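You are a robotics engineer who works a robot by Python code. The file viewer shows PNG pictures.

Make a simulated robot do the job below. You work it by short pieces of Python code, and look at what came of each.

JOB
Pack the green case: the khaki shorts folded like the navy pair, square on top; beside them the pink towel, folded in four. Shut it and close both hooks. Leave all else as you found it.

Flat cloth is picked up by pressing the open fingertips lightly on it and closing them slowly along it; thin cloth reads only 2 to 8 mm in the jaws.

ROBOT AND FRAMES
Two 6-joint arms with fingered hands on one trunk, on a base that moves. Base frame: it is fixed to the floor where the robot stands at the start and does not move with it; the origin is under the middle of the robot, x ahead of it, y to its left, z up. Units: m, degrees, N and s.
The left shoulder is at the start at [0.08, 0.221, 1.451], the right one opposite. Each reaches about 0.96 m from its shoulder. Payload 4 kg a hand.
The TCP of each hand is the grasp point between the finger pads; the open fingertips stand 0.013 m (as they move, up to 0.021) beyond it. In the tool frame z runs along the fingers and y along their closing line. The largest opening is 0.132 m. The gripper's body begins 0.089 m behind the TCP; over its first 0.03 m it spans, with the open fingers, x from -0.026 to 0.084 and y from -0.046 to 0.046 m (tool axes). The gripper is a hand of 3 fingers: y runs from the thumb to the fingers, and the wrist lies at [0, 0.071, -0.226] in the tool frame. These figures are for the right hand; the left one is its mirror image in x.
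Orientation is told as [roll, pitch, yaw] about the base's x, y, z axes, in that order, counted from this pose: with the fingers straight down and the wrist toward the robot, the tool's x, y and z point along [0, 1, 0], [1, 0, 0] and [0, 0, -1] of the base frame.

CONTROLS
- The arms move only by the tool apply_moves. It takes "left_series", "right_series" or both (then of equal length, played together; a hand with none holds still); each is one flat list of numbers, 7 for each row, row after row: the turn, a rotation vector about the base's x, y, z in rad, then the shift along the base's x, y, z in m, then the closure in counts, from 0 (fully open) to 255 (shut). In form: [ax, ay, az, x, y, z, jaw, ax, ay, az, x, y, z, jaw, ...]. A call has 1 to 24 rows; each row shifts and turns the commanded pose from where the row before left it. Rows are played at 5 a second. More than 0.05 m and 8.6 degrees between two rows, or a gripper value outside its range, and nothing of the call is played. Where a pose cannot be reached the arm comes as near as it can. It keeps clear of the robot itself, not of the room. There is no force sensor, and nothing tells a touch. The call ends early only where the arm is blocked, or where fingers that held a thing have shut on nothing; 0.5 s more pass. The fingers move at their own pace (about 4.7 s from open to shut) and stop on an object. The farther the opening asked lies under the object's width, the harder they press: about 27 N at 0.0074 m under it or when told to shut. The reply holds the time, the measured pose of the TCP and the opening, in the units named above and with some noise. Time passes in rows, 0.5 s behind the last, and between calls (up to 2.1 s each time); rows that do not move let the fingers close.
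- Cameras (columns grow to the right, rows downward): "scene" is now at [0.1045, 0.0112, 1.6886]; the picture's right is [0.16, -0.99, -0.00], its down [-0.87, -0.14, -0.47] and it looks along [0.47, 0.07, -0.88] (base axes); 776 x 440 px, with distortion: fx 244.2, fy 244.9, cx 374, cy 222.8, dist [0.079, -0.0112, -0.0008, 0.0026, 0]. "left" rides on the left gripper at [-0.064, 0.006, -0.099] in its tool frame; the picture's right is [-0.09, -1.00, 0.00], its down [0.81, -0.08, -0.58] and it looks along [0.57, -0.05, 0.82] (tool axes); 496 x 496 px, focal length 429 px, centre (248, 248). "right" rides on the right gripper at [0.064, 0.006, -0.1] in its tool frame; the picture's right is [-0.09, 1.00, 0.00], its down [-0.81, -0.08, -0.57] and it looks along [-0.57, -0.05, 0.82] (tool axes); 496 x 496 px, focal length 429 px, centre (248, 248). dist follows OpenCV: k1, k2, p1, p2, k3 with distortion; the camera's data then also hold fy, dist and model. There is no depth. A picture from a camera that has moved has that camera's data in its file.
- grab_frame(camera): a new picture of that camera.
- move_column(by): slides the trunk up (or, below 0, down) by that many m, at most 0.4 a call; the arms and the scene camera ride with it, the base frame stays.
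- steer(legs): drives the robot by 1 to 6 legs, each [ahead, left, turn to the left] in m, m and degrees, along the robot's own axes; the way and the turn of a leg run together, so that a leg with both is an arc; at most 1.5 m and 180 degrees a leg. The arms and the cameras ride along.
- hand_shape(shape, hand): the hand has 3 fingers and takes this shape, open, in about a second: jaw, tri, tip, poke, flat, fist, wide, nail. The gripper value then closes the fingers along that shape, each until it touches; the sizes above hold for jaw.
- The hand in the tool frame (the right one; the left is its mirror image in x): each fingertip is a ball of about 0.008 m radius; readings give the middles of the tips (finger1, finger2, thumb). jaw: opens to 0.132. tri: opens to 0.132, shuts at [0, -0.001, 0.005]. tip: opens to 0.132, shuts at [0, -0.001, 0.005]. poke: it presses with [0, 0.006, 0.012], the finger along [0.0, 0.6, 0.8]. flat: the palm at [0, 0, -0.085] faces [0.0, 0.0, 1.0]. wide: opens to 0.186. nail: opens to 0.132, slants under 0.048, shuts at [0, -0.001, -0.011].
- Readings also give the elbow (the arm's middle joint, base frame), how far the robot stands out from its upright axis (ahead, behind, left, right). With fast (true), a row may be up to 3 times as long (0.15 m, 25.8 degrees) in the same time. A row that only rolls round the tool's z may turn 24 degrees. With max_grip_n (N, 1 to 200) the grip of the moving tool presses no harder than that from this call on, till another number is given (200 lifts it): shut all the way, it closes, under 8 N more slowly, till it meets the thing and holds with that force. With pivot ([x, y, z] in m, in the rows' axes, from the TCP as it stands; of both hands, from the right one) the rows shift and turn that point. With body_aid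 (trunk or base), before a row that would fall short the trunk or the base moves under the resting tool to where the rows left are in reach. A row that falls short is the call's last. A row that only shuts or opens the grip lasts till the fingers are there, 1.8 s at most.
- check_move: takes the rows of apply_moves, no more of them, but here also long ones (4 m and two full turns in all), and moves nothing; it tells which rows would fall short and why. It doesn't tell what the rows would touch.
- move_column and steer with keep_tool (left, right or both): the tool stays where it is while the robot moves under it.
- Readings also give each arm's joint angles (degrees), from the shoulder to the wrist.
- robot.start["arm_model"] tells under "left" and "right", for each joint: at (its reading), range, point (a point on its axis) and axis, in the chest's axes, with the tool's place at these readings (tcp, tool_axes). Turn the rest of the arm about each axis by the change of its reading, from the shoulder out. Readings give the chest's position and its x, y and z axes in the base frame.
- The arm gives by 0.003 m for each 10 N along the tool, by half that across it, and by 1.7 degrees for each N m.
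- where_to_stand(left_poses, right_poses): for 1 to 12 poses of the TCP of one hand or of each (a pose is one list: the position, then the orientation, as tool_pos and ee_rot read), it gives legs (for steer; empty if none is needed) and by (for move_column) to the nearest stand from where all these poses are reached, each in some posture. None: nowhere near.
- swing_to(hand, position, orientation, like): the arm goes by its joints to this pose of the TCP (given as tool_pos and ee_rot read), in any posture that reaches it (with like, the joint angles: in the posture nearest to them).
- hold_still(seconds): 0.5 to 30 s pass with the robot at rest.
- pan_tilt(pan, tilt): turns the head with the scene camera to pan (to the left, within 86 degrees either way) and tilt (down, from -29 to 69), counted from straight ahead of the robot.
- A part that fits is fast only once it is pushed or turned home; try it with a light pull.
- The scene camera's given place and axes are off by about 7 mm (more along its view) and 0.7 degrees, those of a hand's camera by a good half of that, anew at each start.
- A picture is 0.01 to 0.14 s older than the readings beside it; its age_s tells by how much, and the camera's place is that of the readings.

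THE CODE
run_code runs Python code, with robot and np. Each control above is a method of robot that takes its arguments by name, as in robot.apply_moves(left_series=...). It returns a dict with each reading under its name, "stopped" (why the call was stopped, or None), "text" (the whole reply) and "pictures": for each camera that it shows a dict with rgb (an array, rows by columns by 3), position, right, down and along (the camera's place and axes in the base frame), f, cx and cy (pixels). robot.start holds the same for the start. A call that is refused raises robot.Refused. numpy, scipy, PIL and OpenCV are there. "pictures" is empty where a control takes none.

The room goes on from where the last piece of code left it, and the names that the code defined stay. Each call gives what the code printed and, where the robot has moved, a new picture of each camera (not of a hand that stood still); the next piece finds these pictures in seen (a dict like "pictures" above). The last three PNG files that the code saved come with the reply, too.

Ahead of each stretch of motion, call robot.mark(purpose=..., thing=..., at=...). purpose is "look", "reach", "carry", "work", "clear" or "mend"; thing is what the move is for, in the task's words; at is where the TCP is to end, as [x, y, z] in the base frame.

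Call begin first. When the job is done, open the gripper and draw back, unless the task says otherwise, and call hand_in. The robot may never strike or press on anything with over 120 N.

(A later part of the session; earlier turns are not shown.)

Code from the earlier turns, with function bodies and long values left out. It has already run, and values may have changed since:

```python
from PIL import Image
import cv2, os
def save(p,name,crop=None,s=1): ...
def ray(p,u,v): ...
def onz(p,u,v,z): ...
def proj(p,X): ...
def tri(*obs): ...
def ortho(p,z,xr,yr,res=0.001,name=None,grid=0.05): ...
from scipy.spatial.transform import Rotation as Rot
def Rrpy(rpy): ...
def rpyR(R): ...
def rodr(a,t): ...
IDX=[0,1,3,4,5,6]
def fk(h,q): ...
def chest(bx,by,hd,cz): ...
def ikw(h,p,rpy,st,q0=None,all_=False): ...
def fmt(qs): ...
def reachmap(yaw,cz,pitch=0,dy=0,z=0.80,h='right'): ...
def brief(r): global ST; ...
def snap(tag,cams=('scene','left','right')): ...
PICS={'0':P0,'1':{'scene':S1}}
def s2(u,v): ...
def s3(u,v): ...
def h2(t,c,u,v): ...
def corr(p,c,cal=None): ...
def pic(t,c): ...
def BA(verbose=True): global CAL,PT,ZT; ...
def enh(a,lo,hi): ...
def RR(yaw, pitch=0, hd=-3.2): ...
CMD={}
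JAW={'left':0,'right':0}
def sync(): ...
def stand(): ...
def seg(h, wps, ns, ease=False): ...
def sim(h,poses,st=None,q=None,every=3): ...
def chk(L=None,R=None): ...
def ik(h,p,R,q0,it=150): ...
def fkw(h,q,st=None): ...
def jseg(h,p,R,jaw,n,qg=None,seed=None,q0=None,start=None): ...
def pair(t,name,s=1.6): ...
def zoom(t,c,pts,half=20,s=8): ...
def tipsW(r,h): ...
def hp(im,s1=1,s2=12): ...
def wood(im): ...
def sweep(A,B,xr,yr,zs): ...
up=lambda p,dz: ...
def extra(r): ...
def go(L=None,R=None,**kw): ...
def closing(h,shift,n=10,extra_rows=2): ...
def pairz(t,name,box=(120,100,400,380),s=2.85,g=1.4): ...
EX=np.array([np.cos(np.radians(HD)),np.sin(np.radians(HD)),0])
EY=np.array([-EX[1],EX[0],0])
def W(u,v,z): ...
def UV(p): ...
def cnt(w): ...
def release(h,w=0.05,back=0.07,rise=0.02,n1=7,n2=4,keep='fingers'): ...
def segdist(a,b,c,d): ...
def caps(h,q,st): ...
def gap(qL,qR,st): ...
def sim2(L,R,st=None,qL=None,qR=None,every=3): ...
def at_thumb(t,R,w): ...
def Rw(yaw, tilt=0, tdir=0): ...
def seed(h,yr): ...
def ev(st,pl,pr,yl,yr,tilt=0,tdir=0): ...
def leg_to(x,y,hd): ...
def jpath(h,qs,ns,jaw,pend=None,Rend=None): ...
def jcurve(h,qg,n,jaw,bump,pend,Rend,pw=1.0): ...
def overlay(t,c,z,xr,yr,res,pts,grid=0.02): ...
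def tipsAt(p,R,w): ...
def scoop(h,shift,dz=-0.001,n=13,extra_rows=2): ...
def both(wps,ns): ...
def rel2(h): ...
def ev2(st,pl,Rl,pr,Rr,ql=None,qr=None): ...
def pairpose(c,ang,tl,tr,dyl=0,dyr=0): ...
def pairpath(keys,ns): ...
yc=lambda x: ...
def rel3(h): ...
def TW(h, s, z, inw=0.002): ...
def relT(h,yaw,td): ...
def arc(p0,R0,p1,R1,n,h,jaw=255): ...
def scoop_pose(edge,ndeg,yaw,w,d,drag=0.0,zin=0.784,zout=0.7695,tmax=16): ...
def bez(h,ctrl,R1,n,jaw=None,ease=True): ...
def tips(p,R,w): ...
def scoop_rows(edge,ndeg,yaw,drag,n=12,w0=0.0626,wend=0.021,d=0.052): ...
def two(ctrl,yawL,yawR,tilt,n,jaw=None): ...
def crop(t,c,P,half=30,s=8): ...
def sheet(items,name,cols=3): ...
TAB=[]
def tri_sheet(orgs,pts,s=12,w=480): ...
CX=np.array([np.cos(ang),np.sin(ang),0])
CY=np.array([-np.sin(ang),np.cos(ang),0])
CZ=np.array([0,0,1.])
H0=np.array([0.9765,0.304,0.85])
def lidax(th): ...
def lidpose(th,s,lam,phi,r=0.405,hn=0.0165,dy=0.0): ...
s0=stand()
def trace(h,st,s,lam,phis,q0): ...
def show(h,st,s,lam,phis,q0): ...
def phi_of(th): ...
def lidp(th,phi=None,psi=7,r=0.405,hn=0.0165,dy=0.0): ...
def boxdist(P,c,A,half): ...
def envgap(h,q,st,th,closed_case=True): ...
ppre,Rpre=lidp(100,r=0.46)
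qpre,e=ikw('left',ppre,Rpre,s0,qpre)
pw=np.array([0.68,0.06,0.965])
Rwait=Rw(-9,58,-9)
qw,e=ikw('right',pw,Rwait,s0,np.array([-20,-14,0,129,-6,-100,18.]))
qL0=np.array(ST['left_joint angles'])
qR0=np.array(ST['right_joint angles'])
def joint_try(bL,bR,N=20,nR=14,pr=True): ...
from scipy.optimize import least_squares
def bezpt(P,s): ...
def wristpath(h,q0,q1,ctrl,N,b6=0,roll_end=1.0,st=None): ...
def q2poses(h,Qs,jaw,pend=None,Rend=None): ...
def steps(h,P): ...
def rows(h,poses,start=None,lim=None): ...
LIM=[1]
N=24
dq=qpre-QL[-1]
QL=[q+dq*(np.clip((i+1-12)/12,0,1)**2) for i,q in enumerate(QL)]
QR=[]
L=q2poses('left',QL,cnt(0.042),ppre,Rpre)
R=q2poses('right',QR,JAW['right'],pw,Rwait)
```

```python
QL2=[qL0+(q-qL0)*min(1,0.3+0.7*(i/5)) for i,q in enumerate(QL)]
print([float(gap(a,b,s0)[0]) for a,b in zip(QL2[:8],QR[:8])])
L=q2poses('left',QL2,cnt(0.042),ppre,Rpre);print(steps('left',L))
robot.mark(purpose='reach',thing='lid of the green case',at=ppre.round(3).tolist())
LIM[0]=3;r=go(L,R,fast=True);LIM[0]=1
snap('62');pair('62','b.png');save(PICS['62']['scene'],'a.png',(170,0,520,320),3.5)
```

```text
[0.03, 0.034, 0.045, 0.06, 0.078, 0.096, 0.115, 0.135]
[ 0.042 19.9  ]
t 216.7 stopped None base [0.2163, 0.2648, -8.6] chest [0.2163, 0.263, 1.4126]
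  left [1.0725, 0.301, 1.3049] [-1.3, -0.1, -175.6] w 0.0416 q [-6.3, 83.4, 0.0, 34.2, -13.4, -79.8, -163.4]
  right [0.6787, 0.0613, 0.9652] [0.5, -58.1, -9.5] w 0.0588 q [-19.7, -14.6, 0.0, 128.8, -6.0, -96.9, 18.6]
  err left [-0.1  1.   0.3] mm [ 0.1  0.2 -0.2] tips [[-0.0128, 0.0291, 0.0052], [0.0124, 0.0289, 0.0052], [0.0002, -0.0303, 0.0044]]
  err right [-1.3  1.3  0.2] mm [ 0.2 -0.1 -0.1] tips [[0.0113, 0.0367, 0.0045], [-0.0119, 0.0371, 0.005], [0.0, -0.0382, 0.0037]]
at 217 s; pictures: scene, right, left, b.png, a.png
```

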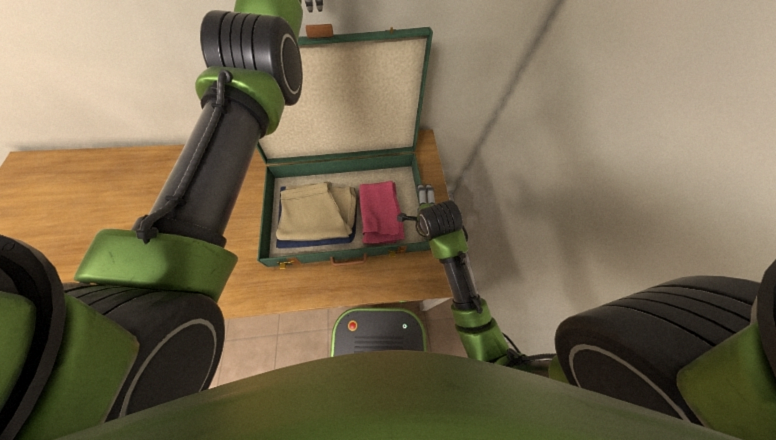

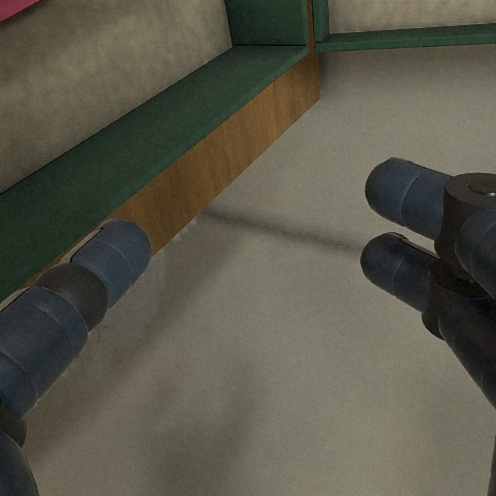

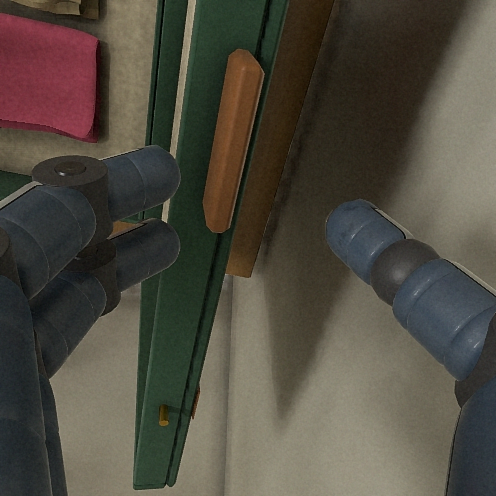

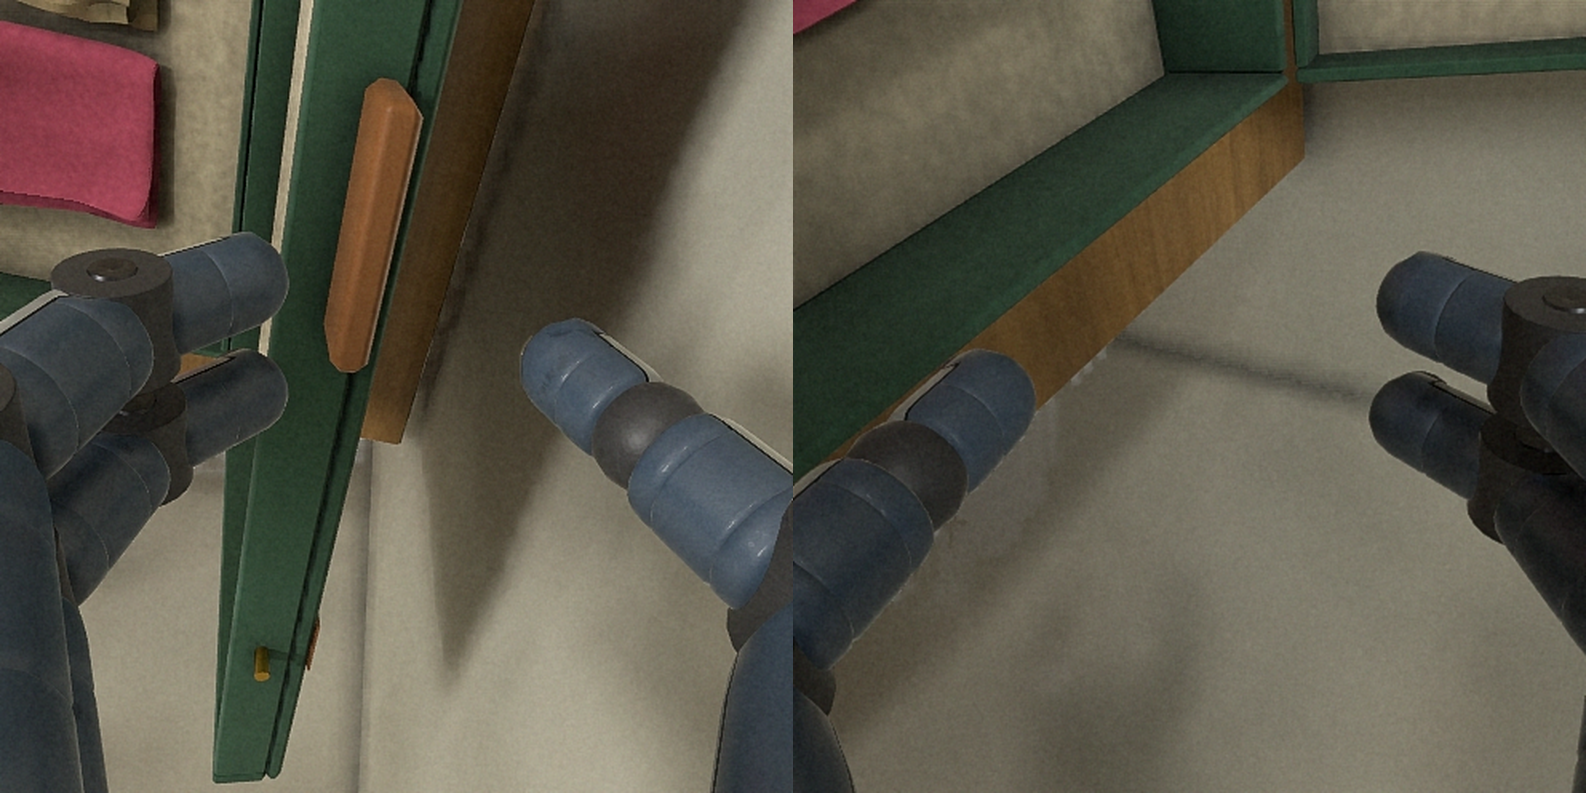

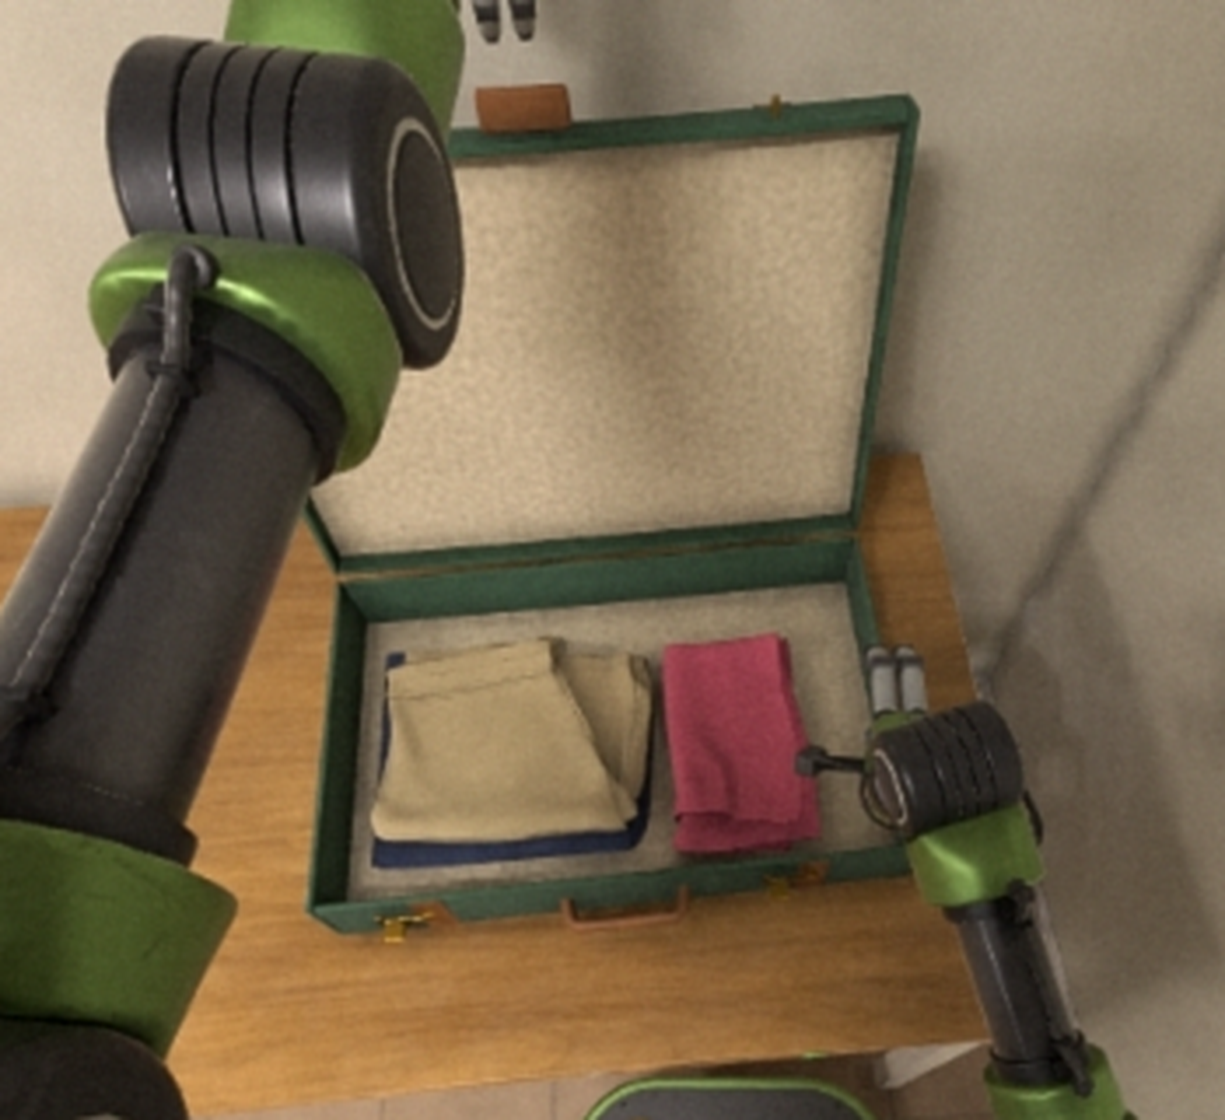

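```python
ortho(pic('62','scene'),0.80,(0.53,1.02),(-0.03,0.65),0.0006,'a.png',0.05)
def draw(t,c,P,s=3,crop=None,col=(0,255,255),lines=None):
    p=pic(t,c);im=np.array(Image.fromarray(p['rgb']).resize((p['rgb'].shape[1]*s,p['rgb'].shape[0]*s),Image.BICUBIC))
    uv=(proj(p,np.array(P))+0.5)*s
    for i,(u,v) in enumerate(uv): cv2.circle(im,(int(u),int(v)),3,col,1)
    for a,b in (lines or []): cv2.line(im,tuple(uv[a].astype(int)),tuple(uv[b].astype(int)),col,1)
    if crop: im=im[crop[1]*s:crop[3]*s,crop[0]*s:crop[2]*s]
    return im
u,n=lidax(100)
box=[H0+u*r_+n*h_+CY*y_ for r_ in (0.39,0.417) for h_ in (0.0125,0.0235) for y_ in (-0.0365,0.0315)]
E=[(0,1),(2,3),(4,5),(6,7),(0,2),(1,3),(4,6),(5,7),(0,4),(1,5),(2,6),(3,7)]
im=draw('62','left',box,4,(140,0,340,270),lines=E)
im2=draw('62','scene',box,10,(295,5,345,113),lines=E)
Image.fromarray(np.hstack([im,im2])).save('b.png')
pl=pic('62','left');print(pl['position'])
def lidco(X,th=100):
    u,n=lidax(th);d=np.array(X)-H0;return np.round([d@u,d@n,d@CY],4)
print([lidco(t) for t in TAB])
```

```text
[1.061 0.361 1.407]
[array([0.414, 0.02 , 0.034]), array([ 0.414,  0.017, -0.034]), array([0.391, 0.015, 0.034]), array([ 0.391,  0.013, -0.033])]
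at 217 s; pictures: a.png, b.png
```

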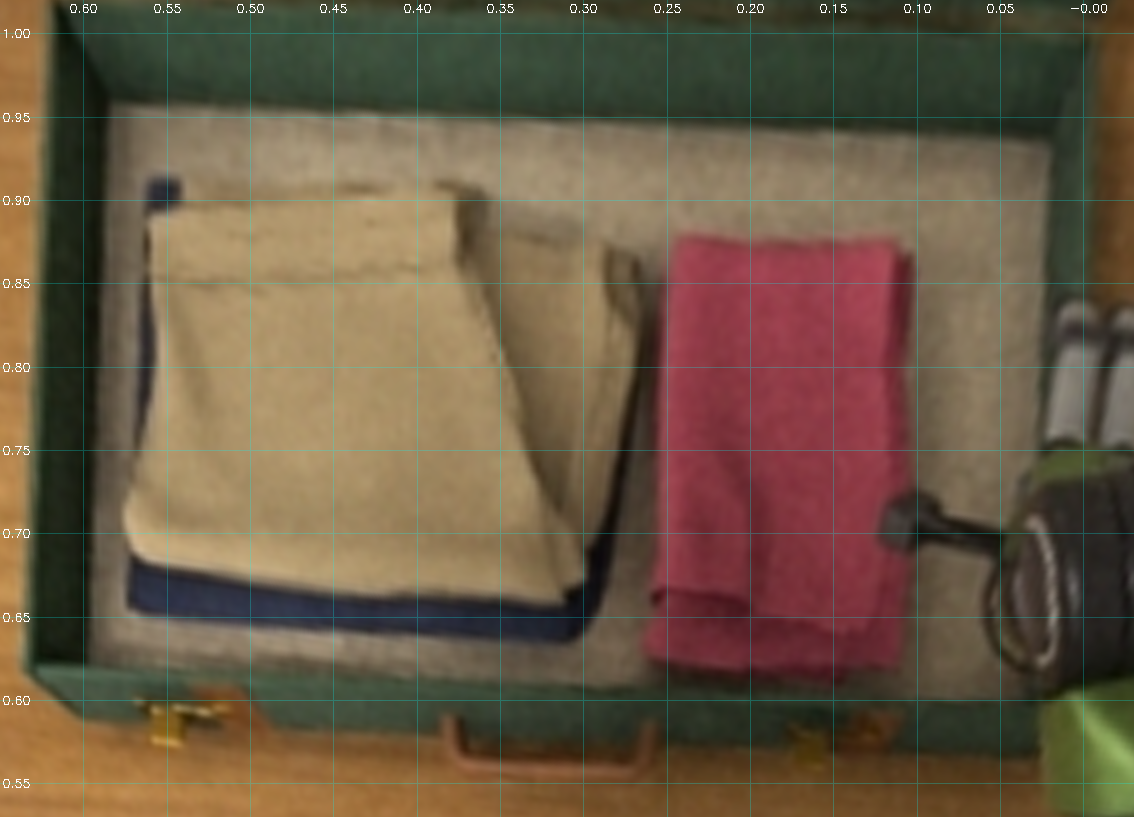

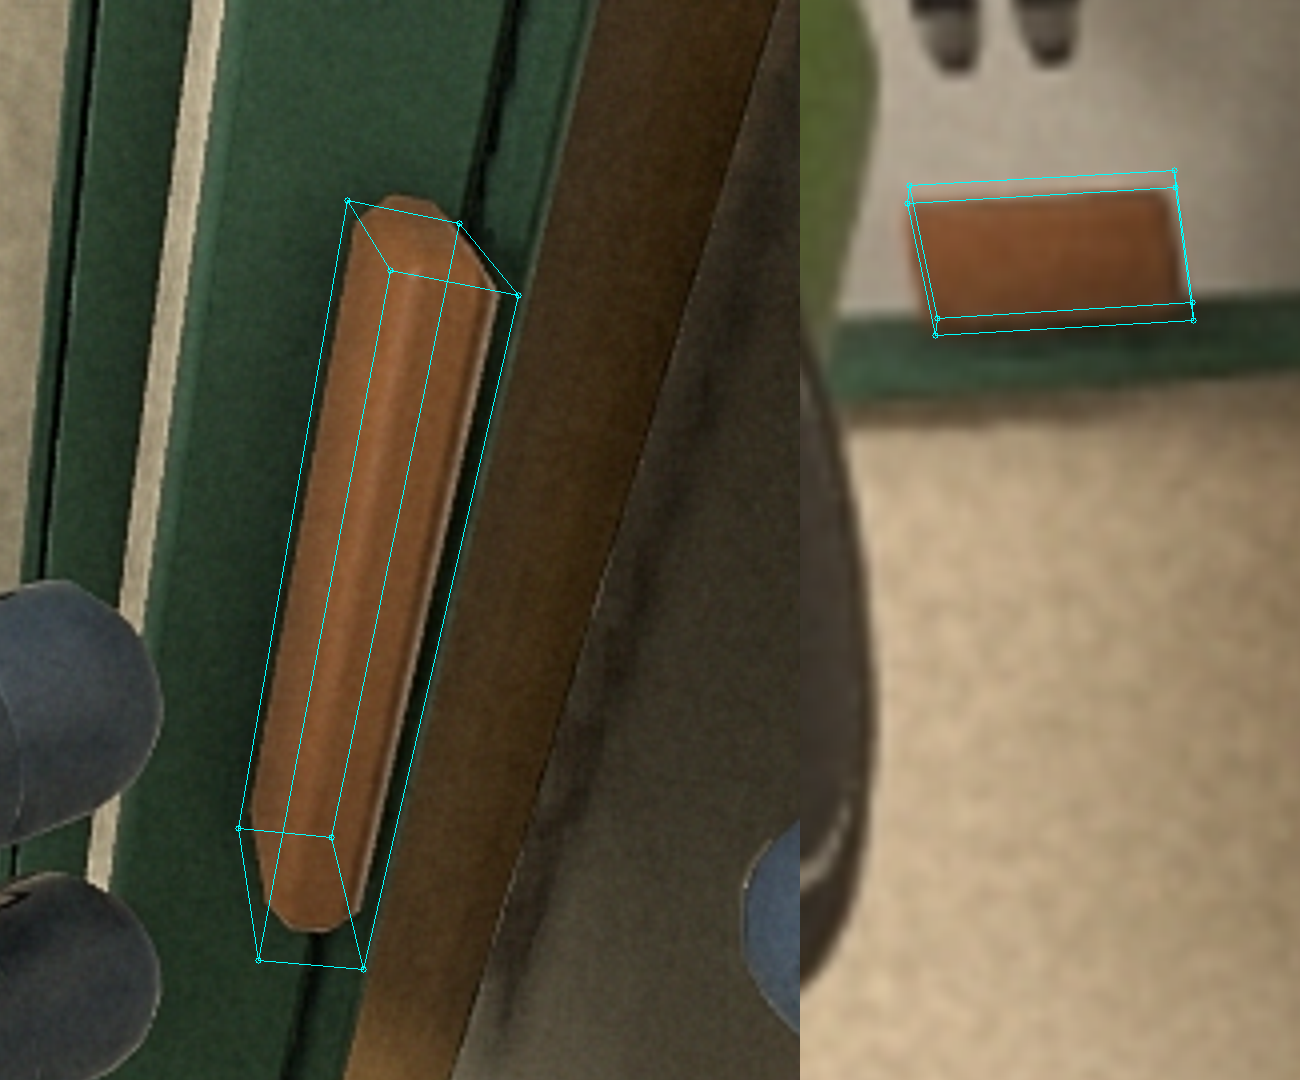

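```python
def phi_of(th): return float(np.interp(th,[0,40,70,100],[-18,-10,0,10]))
def LP(th,dr=0): return lidp(th,r=float(np.interp(th,[0,100],[0.406,0.4035]))+dr,hn=0.018)
pg,Rg=LP(100)
print(pg,[lidco(t) for t in tips(pg,Rg,0.036)],[lidco(t) for t in tips(pg,Rg,0.010)])
L=seg('left',[(LP(100,0.012)[0],Rg,cnt(0.036)),(pg,Rg,cnt(0.03)),(None,None,255),(None,None,255)],[4,2,5,1])
robot.mark(purpose='reach',thing='lid of the green case',at=pg.round(3).tolist())
r=go(L,None,max_grip_n=15);snap('63');save(PICS['63']['left'],'a.png',None,2)
```

```text
[1.064 0.3   1.249] [array([ 0.399, -0.006, -0.015]), array([ 0.399, -0.009,  0.009]), array([0.409, 0.044, 0.003])] [array([ 0.401,  0.007, -0.013]), array([0.401, 0.004, 0.01 ]), array([0.406, 0.032, 0.002])]
t 221.1 stopped None base [0.2163, 0.2648, -8.6] chest [0.2175, 0.2631, 1.4126]
  left [1.0641, 0.3016, 1.2483] [-1.2, -0.1, -175.6] w 0.0126 q [-6.4, 73.7, 0.0, 45.3, -13.3, -81.1, -163.6]
  right [0.6794, 0.0614, 0.9649] [0.5, -58.0, -9.5] w 0.0588 q [-19.7, -14.6, 0.0, 128.8, -6.0, -96.9, 18.6]
  err left [-0.1  1.2 -0.4] mm [-0.   0.2 -0.2] tips [[-0.0118, 0.0098, 0.0033], [0.0116, 0.0132, 0.0038], [-0.0001, -0.0116, 0.0035]]
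at 221 s; pictures: scene, left, a.png
```

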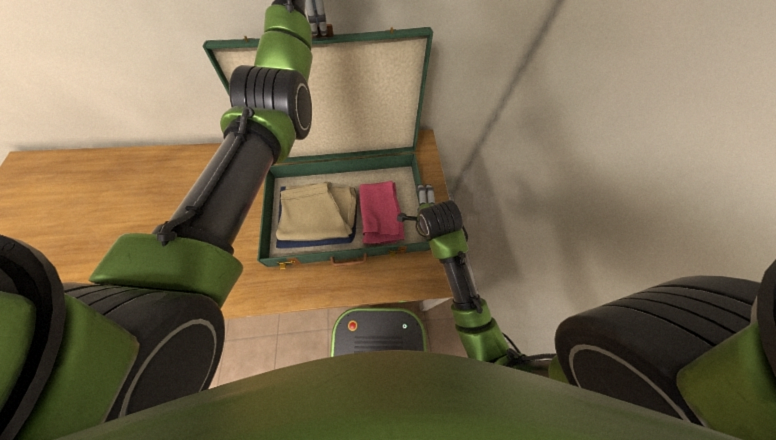

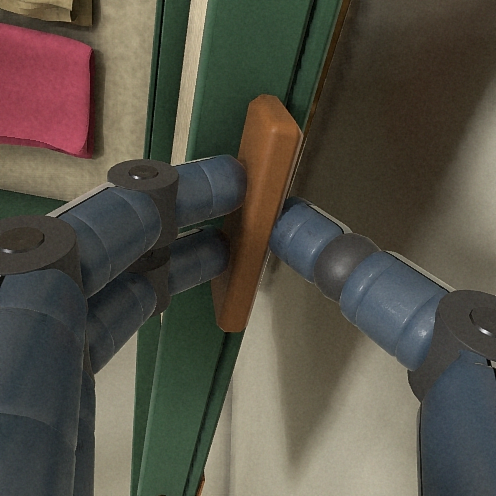

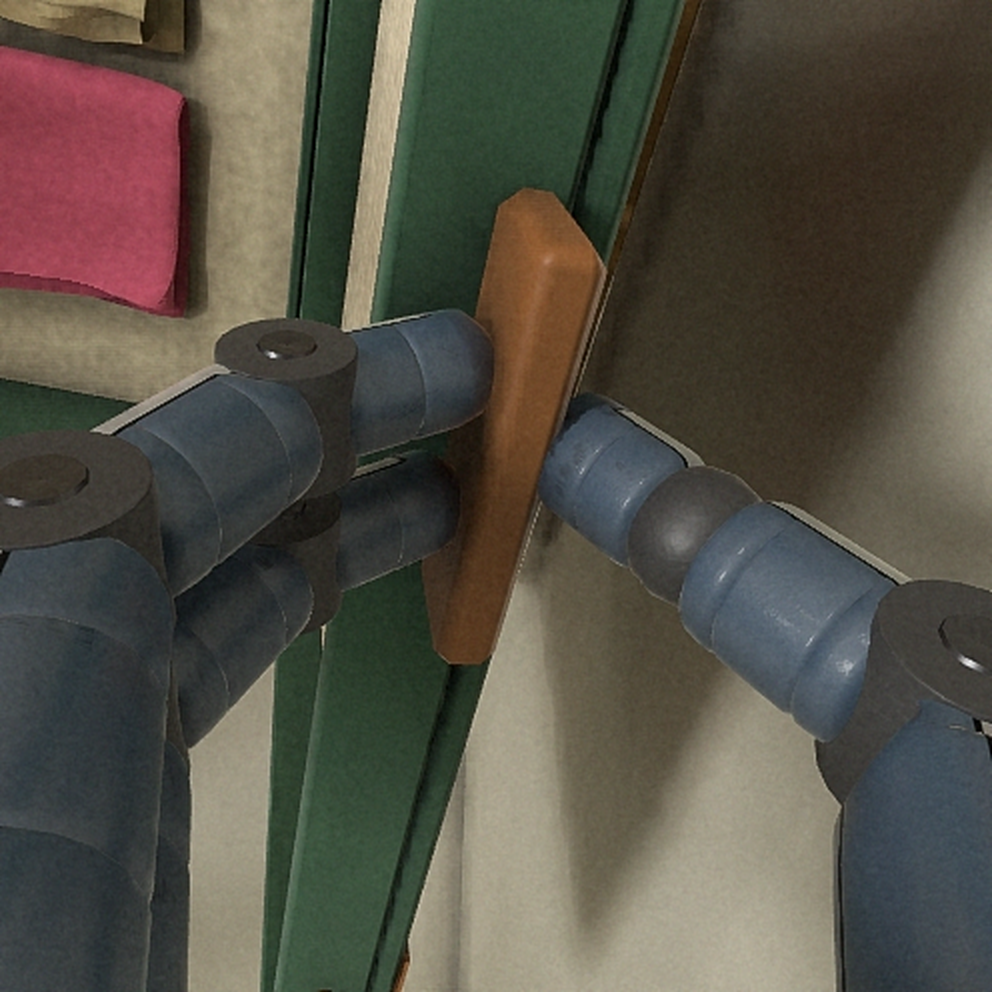

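```python
def lidarc(t0,t1,n):
    out=[]
    for i in range(1,n+1):
        s=i/n;s=0.35*s+0.65*(1-np.cos(np.pi*s))/2;p,Rm=LP(t0+(t1-t0)*s);out.append((p,Rm,255))
    return out
L=lidarc(100,72,12);sim2(L,None,every=3)
robot.mark(purpose='work',thing='lid of the green case',at=L[-1][0].round(3).tolist())
r=go(L,None);snap('64');save(PICS['64']['left'],'a.png',None,2)
```

```text
0 L [  -7   71   52  -14  -84 -164]  R [-20 -15 129  -6 -97  19]  0.25 ('up', 'wrist')
3 L [  -8   61   75  -15  -92 -165]  R [-20 -15 129  -6 -97  19]  0.213 ('up', 'wrist')
6 L [ -10   50   98  -18  -98 -167]  R [-20 -15 129  -6 -97  19]  0.179 ('up', 'wrist')
9 L [ -13   41  114  -21 -100 -167]  R [-20 -15 129  -6 -97  19]  0.163 ('up', 'wrist')
11 L [ -14   38  119  -22 -100 -167]  R [-20 -15 129  -6 -97  19]  0.161 ('up', 'wrist')
worst gap (np.float64(0.161), 'up', 'wrist', 11)
t 223.9 stopped None base [0.2163, 0.2648, -8.6] chest [0.2168, 0.2626, 1.4126]
  left [0.8668, 0.3097, 1.2443] [2.2, 18.5, -175.0] w 0.0115 q [-13.6, 37.7, 0.0, 118.7, -21.6, -99.6, -167.5]
  right [0.6798, 0.0609, 0.9651] [0.5, -58.0, -9.5] w 0.0588 q [-19.6, -14.5, 0.0, 128.7, -6.0, -96.9, 18.6]
  err left [-0.6  1.3  0.1] mm [ 0.1  0.  -0.1] tips [[-0.0123, 0.0111, 0.0042], [0.0122, 0.0121, 0.005], [0.0003, -0.0107, 0.0018]]
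at 224 s; pictures: scene, left, a.png
```

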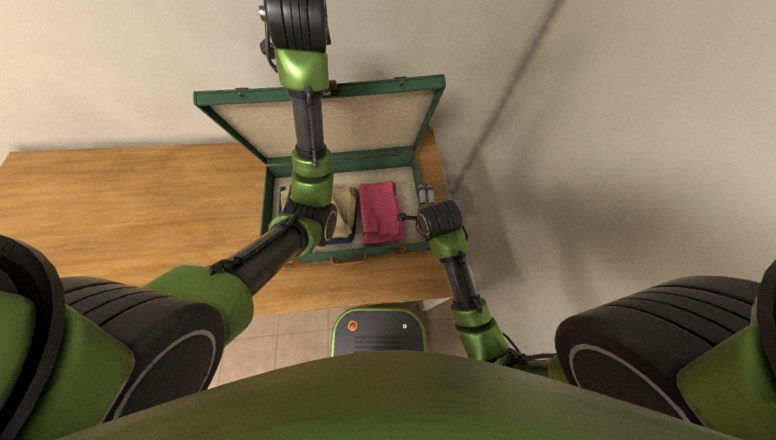

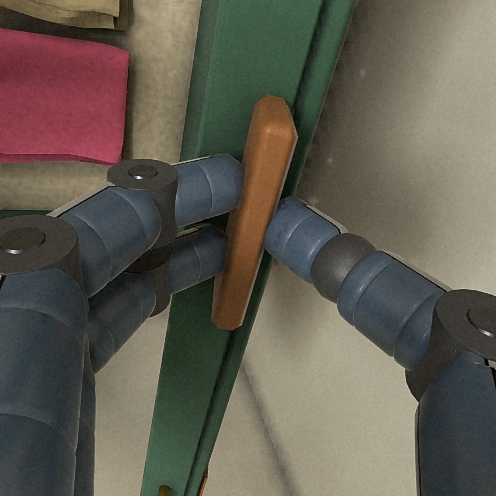

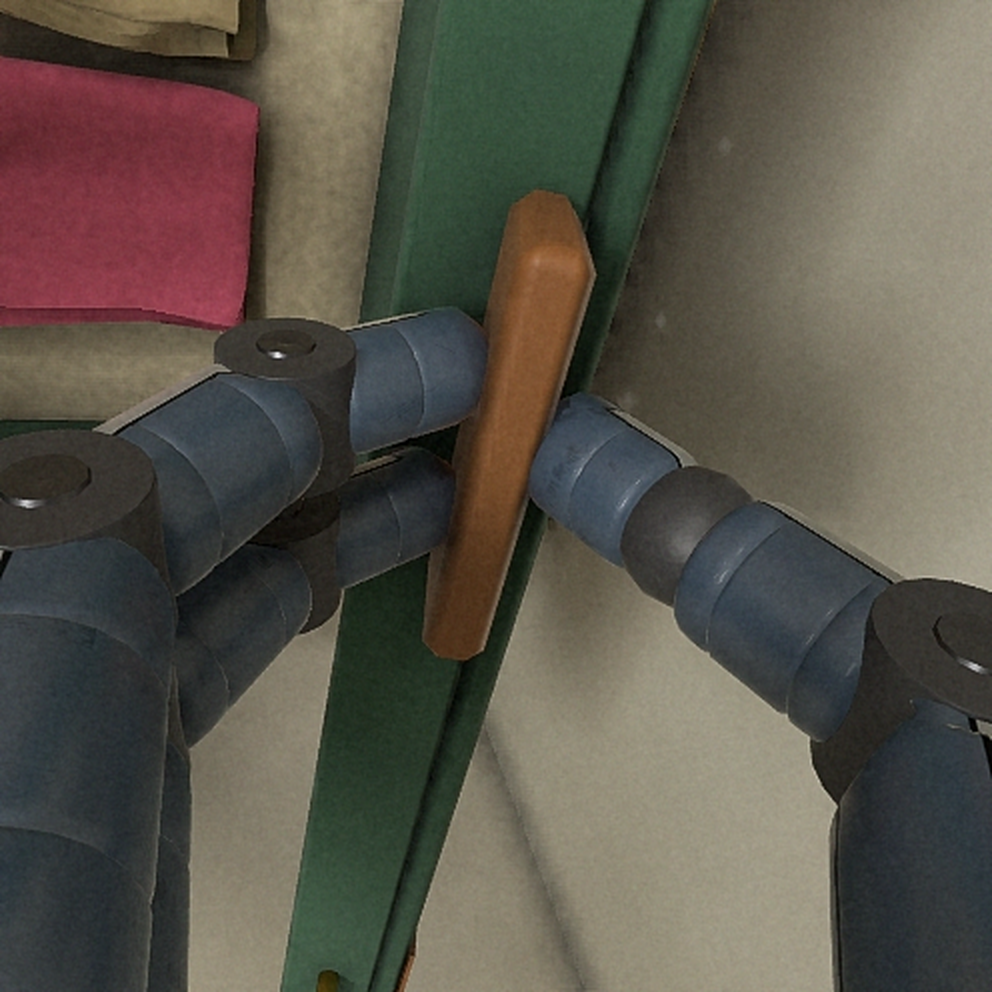

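```python
s1=(0.035,0.295,-3.0,s0[3])
q=np.array(ST['left_joint angles']);qr=np.array(ST['right_joint angles'])
for f in (0.33,0.66,1):
    st=tuple(np.array(s0)+(np.array(s1)-np.array(s0))*f);q,e=ikw('left',*LP(72),st,q);print(q[IDX].round(),round(e,4))
for th in range(66,-1,-6):
    q,e=ikw('left',*LP(th),s1,q);print(th,q[IDX].round(),round(e,4),gap(q,qr,s1),envgap('left',q,s1,th)[0],envgap('right',qr,s1,th)[0])
print(fkw('right',qr,s1)[0])
leg=leg_to(*s1[:3]);print(leg)
```

```text
[ -14.   43.  105.  -20.  -92. -165.] 0.0001
[ -15.   50.   89.  -20.  -84. -163.] 0.0
[ -16.   59.   69.  -20.  -73. -160.] 0.0
66 [ -17.   50.   85.  -21.  -75. -160.] 0.0 (np.float64(0.142), 'up', 'wrist') (0.046, 'fing', 'lid') (0.141, 'fing', 'case')
60 [ -19.   41.   97.  -23.  -75. -160.] 0.0 (np.float64(0.134), 'fore', 'wrist') (0.046, 'fing', 'lid') (0.141, 'fing', 'case')
54 [ -21.   33.  106.  -25.  -73. -158.] 0.0001 (np.float64(0.122), 'fore', 'wrist') (0.045, 'fing', 'lid') (0.141, 'fing', 'case')
48 [ -23.   24.  114.  -29.  -68. -156.] 0.0001 (np.float64(0.117), 'fore', 'wrist') (0.045, 'fing', 'lid') (0.141, 'fing', 'case')
42 [ -25.   15.  119.  -33.  -62. -151.] 0.0002 (np.float64(0.118), 'fore2', 'wrist') (0.044, 'fing', 'lid') (0.141, 'fing', 'case')
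36 [ -27.    6.  122.  -40.  -54. -143.] 0.0 (np.float64(0.083), 'wrist', 'wrist') (0.044, 'fing', 'lid') (0.139, 'fing', 'lid')
30 [ -30.   -2.  121.  -52.  -45. -131.] 0.0 (np.float64(0.058), 'wrist', 'wrist') (0.044, 'fing', 'lid') (0.11, 'fing', 'lid')
24 [ -33.   -8.  118.  -69.  -40. -112.] 0.0 (np.float64(0.063), 'wrist', 'cam') (0.043, 'fing', 'lid') (0.092, 'fing', 'lid')
18 [-35. -13. 112. -90. -38. -90.] 0.0001 (np.float64(0.06), 'flange', 'cam') (0.043, 'fing', 'lid') (0.089, 'fing', 'lid')
12 [ -37.  -15.  104. -109.  -42.  -68.] 0.0 (np.float64(0.057), 'flange', 'cam') (0.043, 'fing', 'lid') (0.091, 'fing', 'lid')
6 [ -38.  -14.   93. -124.  -50.  -52.] 0.0 (np.float64(0.074), 'flange', 'cam') (0.042, 'fing', 'lid') (0.103, 'fing', 'lid')
0 [ -39.  -11.   79. -134.  -60.  -39.] 0.0 (np.float64(0.107), 'flange', 'cam') (0.042, 'fing', 'lid') (0.12, 'fing', 'lid')
[0.52  0.138 0.964]
[-0.18349680182578051, 0.011728558528306765, 5.6]
at 224 s; pictures: none, as the robot has not moved
```

```python
robot.mark(purpose='work',thing='lid of the green case',at=CMD['left'][0].round(3).tolist())
r=robot.steer(legs=[leg],keep_tool='left');brief(r);print(extra(r));sync()
print(CMD['left'][0]-LP(72)[0],np.degrees(Rot.from_matrix(CMD['left'][1]@LP(72)[1].T).as_rotvec()))
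snap('65');pair('65','b.png');save(PICS['65']['scene'],'a.png',(250,130,480,260),6)
```

```text
t 228.2 stopped None base [0.032, 0.2924, -2.8] chest [0.0357, 0.2933, 1.4126]
  left [0.8665, 0.3096, 1.2445] [2.0, 18.2, -175.2] w 0.0095 q [-15.7, 59.7, 0.0, 68.6, -19.3, -72.8, -160.1]
  right [0.5158, 0.137, 0.965] [0.5, -58.0, -4.0] w 0.0588 q [-19.6, -14.5, 0.0, 128.7, -6.0, -96.9, 18.6]
[]
[-0.001  0.001  0.   ] [ 0.233  0.349 -0.197]
at 228 s; pictures: scene, right, b.png, a.png
```

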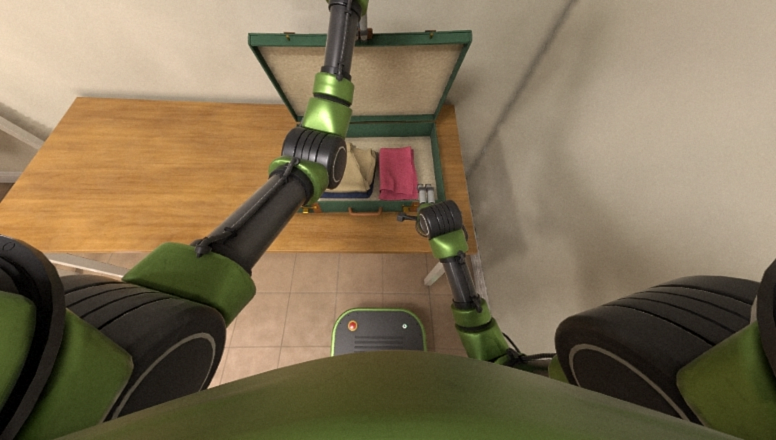

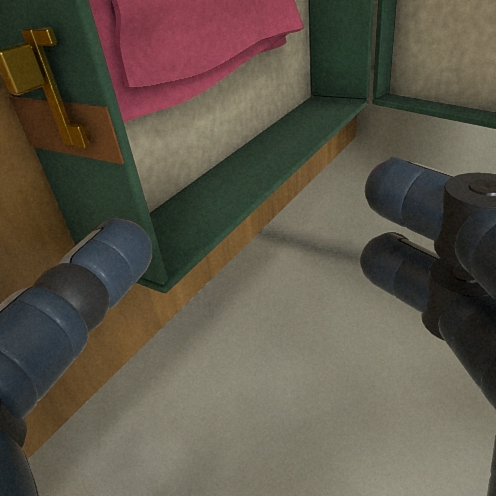

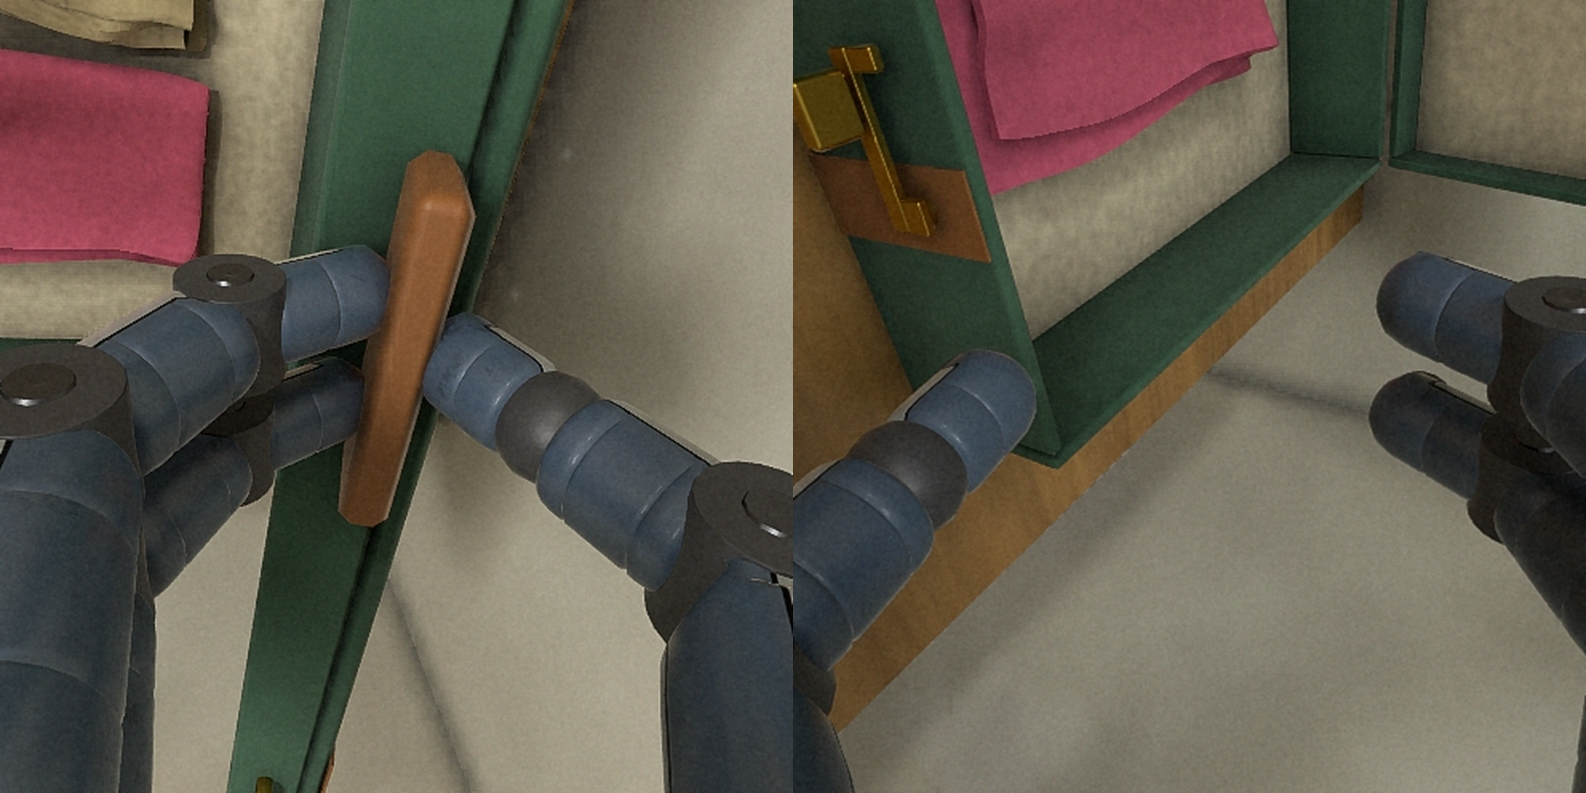

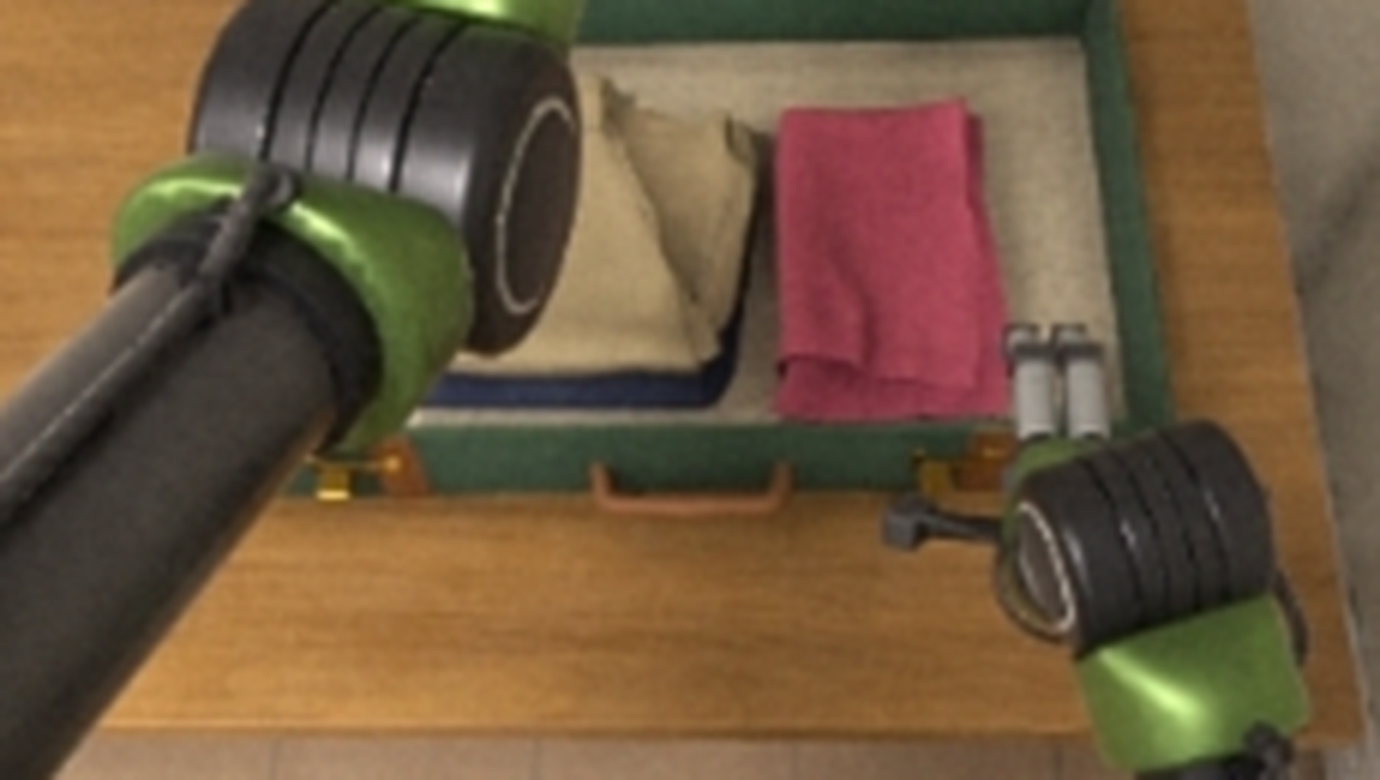

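```python
L=lidarc(72,30,13)
robot.mark(purpose='work',thing='lid of the green case',at=LP(0)[0].round(3).tolist())
r=go(L,None);snap('66');pair('66','b.png')
```

```text
t 231.6 stopped None base [0.0321, 0.2924, -2.9] chest [0.0332, 0.2941, 1.4126]
  left [0.6297, 0.3188, 1.0722] [8.5, 47.6, -172.6] w 0.0088 q [-29.6, -1.6, 0.0, 120.9, -51.6, -44.7, -131.1]
  right [0.5153, 0.1375, 0.9653] [0.4, -58.0, -3.9] w 0.0588 q [-19.6, -14.3, 0.0, 128.4, -5.9, -96.9, 18.5]
  err left [-1.8  0.8  1. ] mm [ 0.3 -0.1 -0.1] tips [[-0.0118, 0.0112, 0.0033], [0.0122, 0.0121, 0.005], [-0.0006, -0.0099, 0.0034]]
at 232 s; pictures: scene, left, b.png
```

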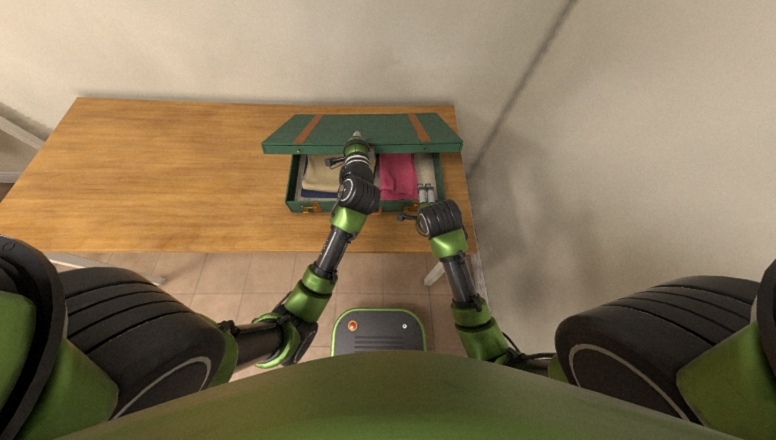

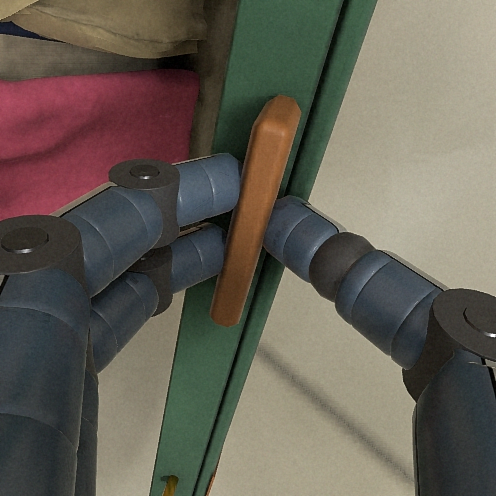

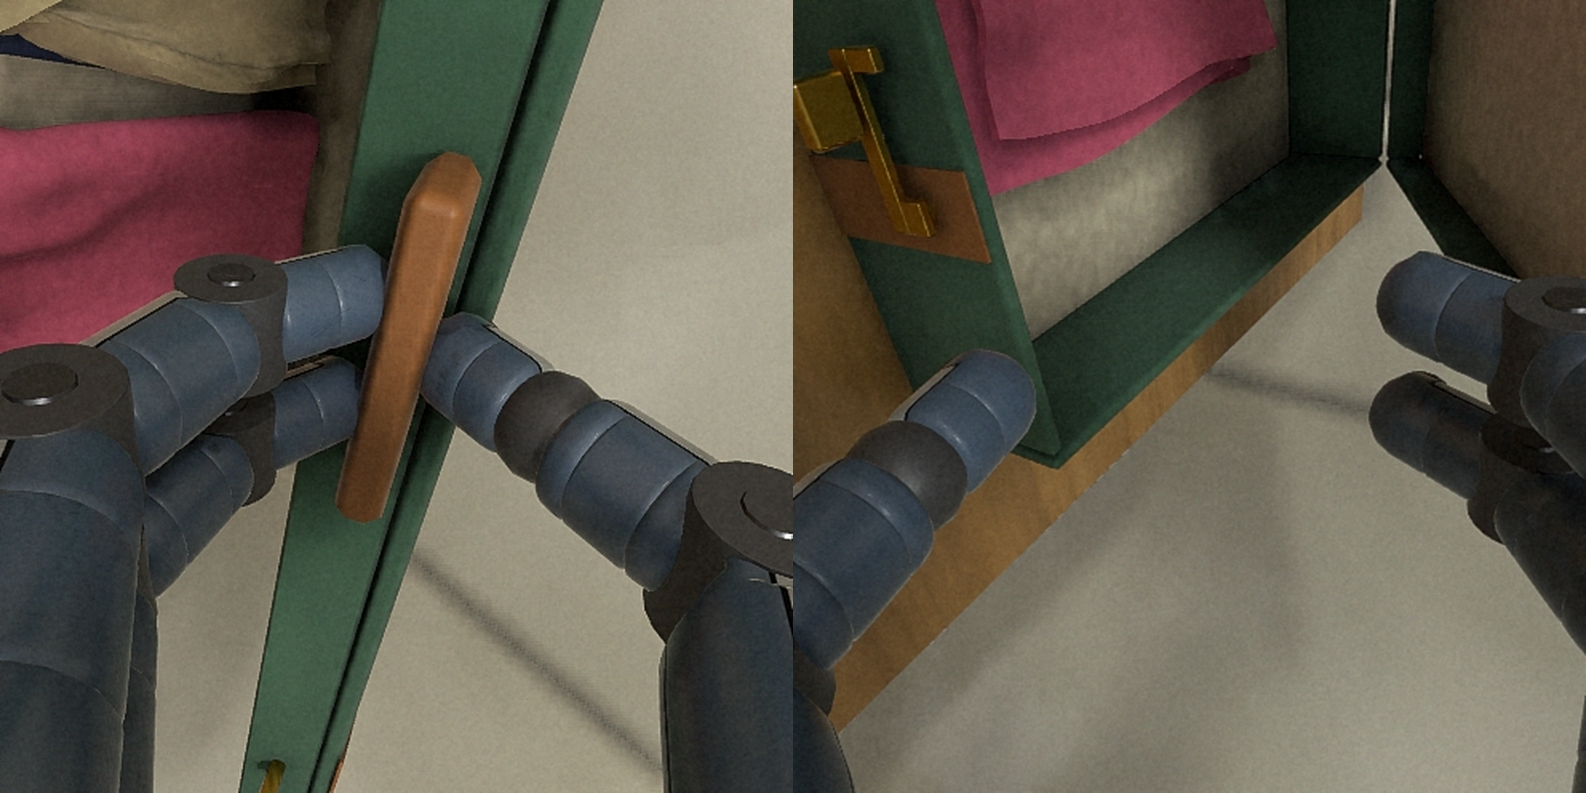

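```python
def LP(th,dr=0): return lidp(th,r=float(np.interp(th,[0,30,100],[0.4045,0.4052,0.4035]))+dr,hn=0.018)
L=lidarc(30,0.6,13)
r=go(L,None);snap('67');pair('67','b.png');save(PICS['67']['scene'],'a.png',(250,110,480,260),6)
```

```text
t 234.7 stopped None base [0.0321, 0.2924, -2.9] chest [0.0322, 0.2943, 1.4126]
  left [0.5642, 0.3215, 0.8742] [21.2, 70.4, -162.1] w 0.0101 q [-38.2, -10.8, 0.0, 79.6, -133.7, -59.1, -39.0]
  right [0.515, 0.1376, 0.9655] [0.4, -58.1, -3.9] w 0.0588 q [-19.5, -14.2, 0.0, 128.4, -5.9, -96.9, 18.5]
  err left [-4.1  0.9  0.5] mm [ 0.  -0.1  0.1] tips [[-0.0118, 0.0112, 0.0033], [0.0119, 0.0137, 0.0049], [-0.0004, -0.0083, 0.0016]]
at 235 s; pictures: scene, left, b.png, a.png
```

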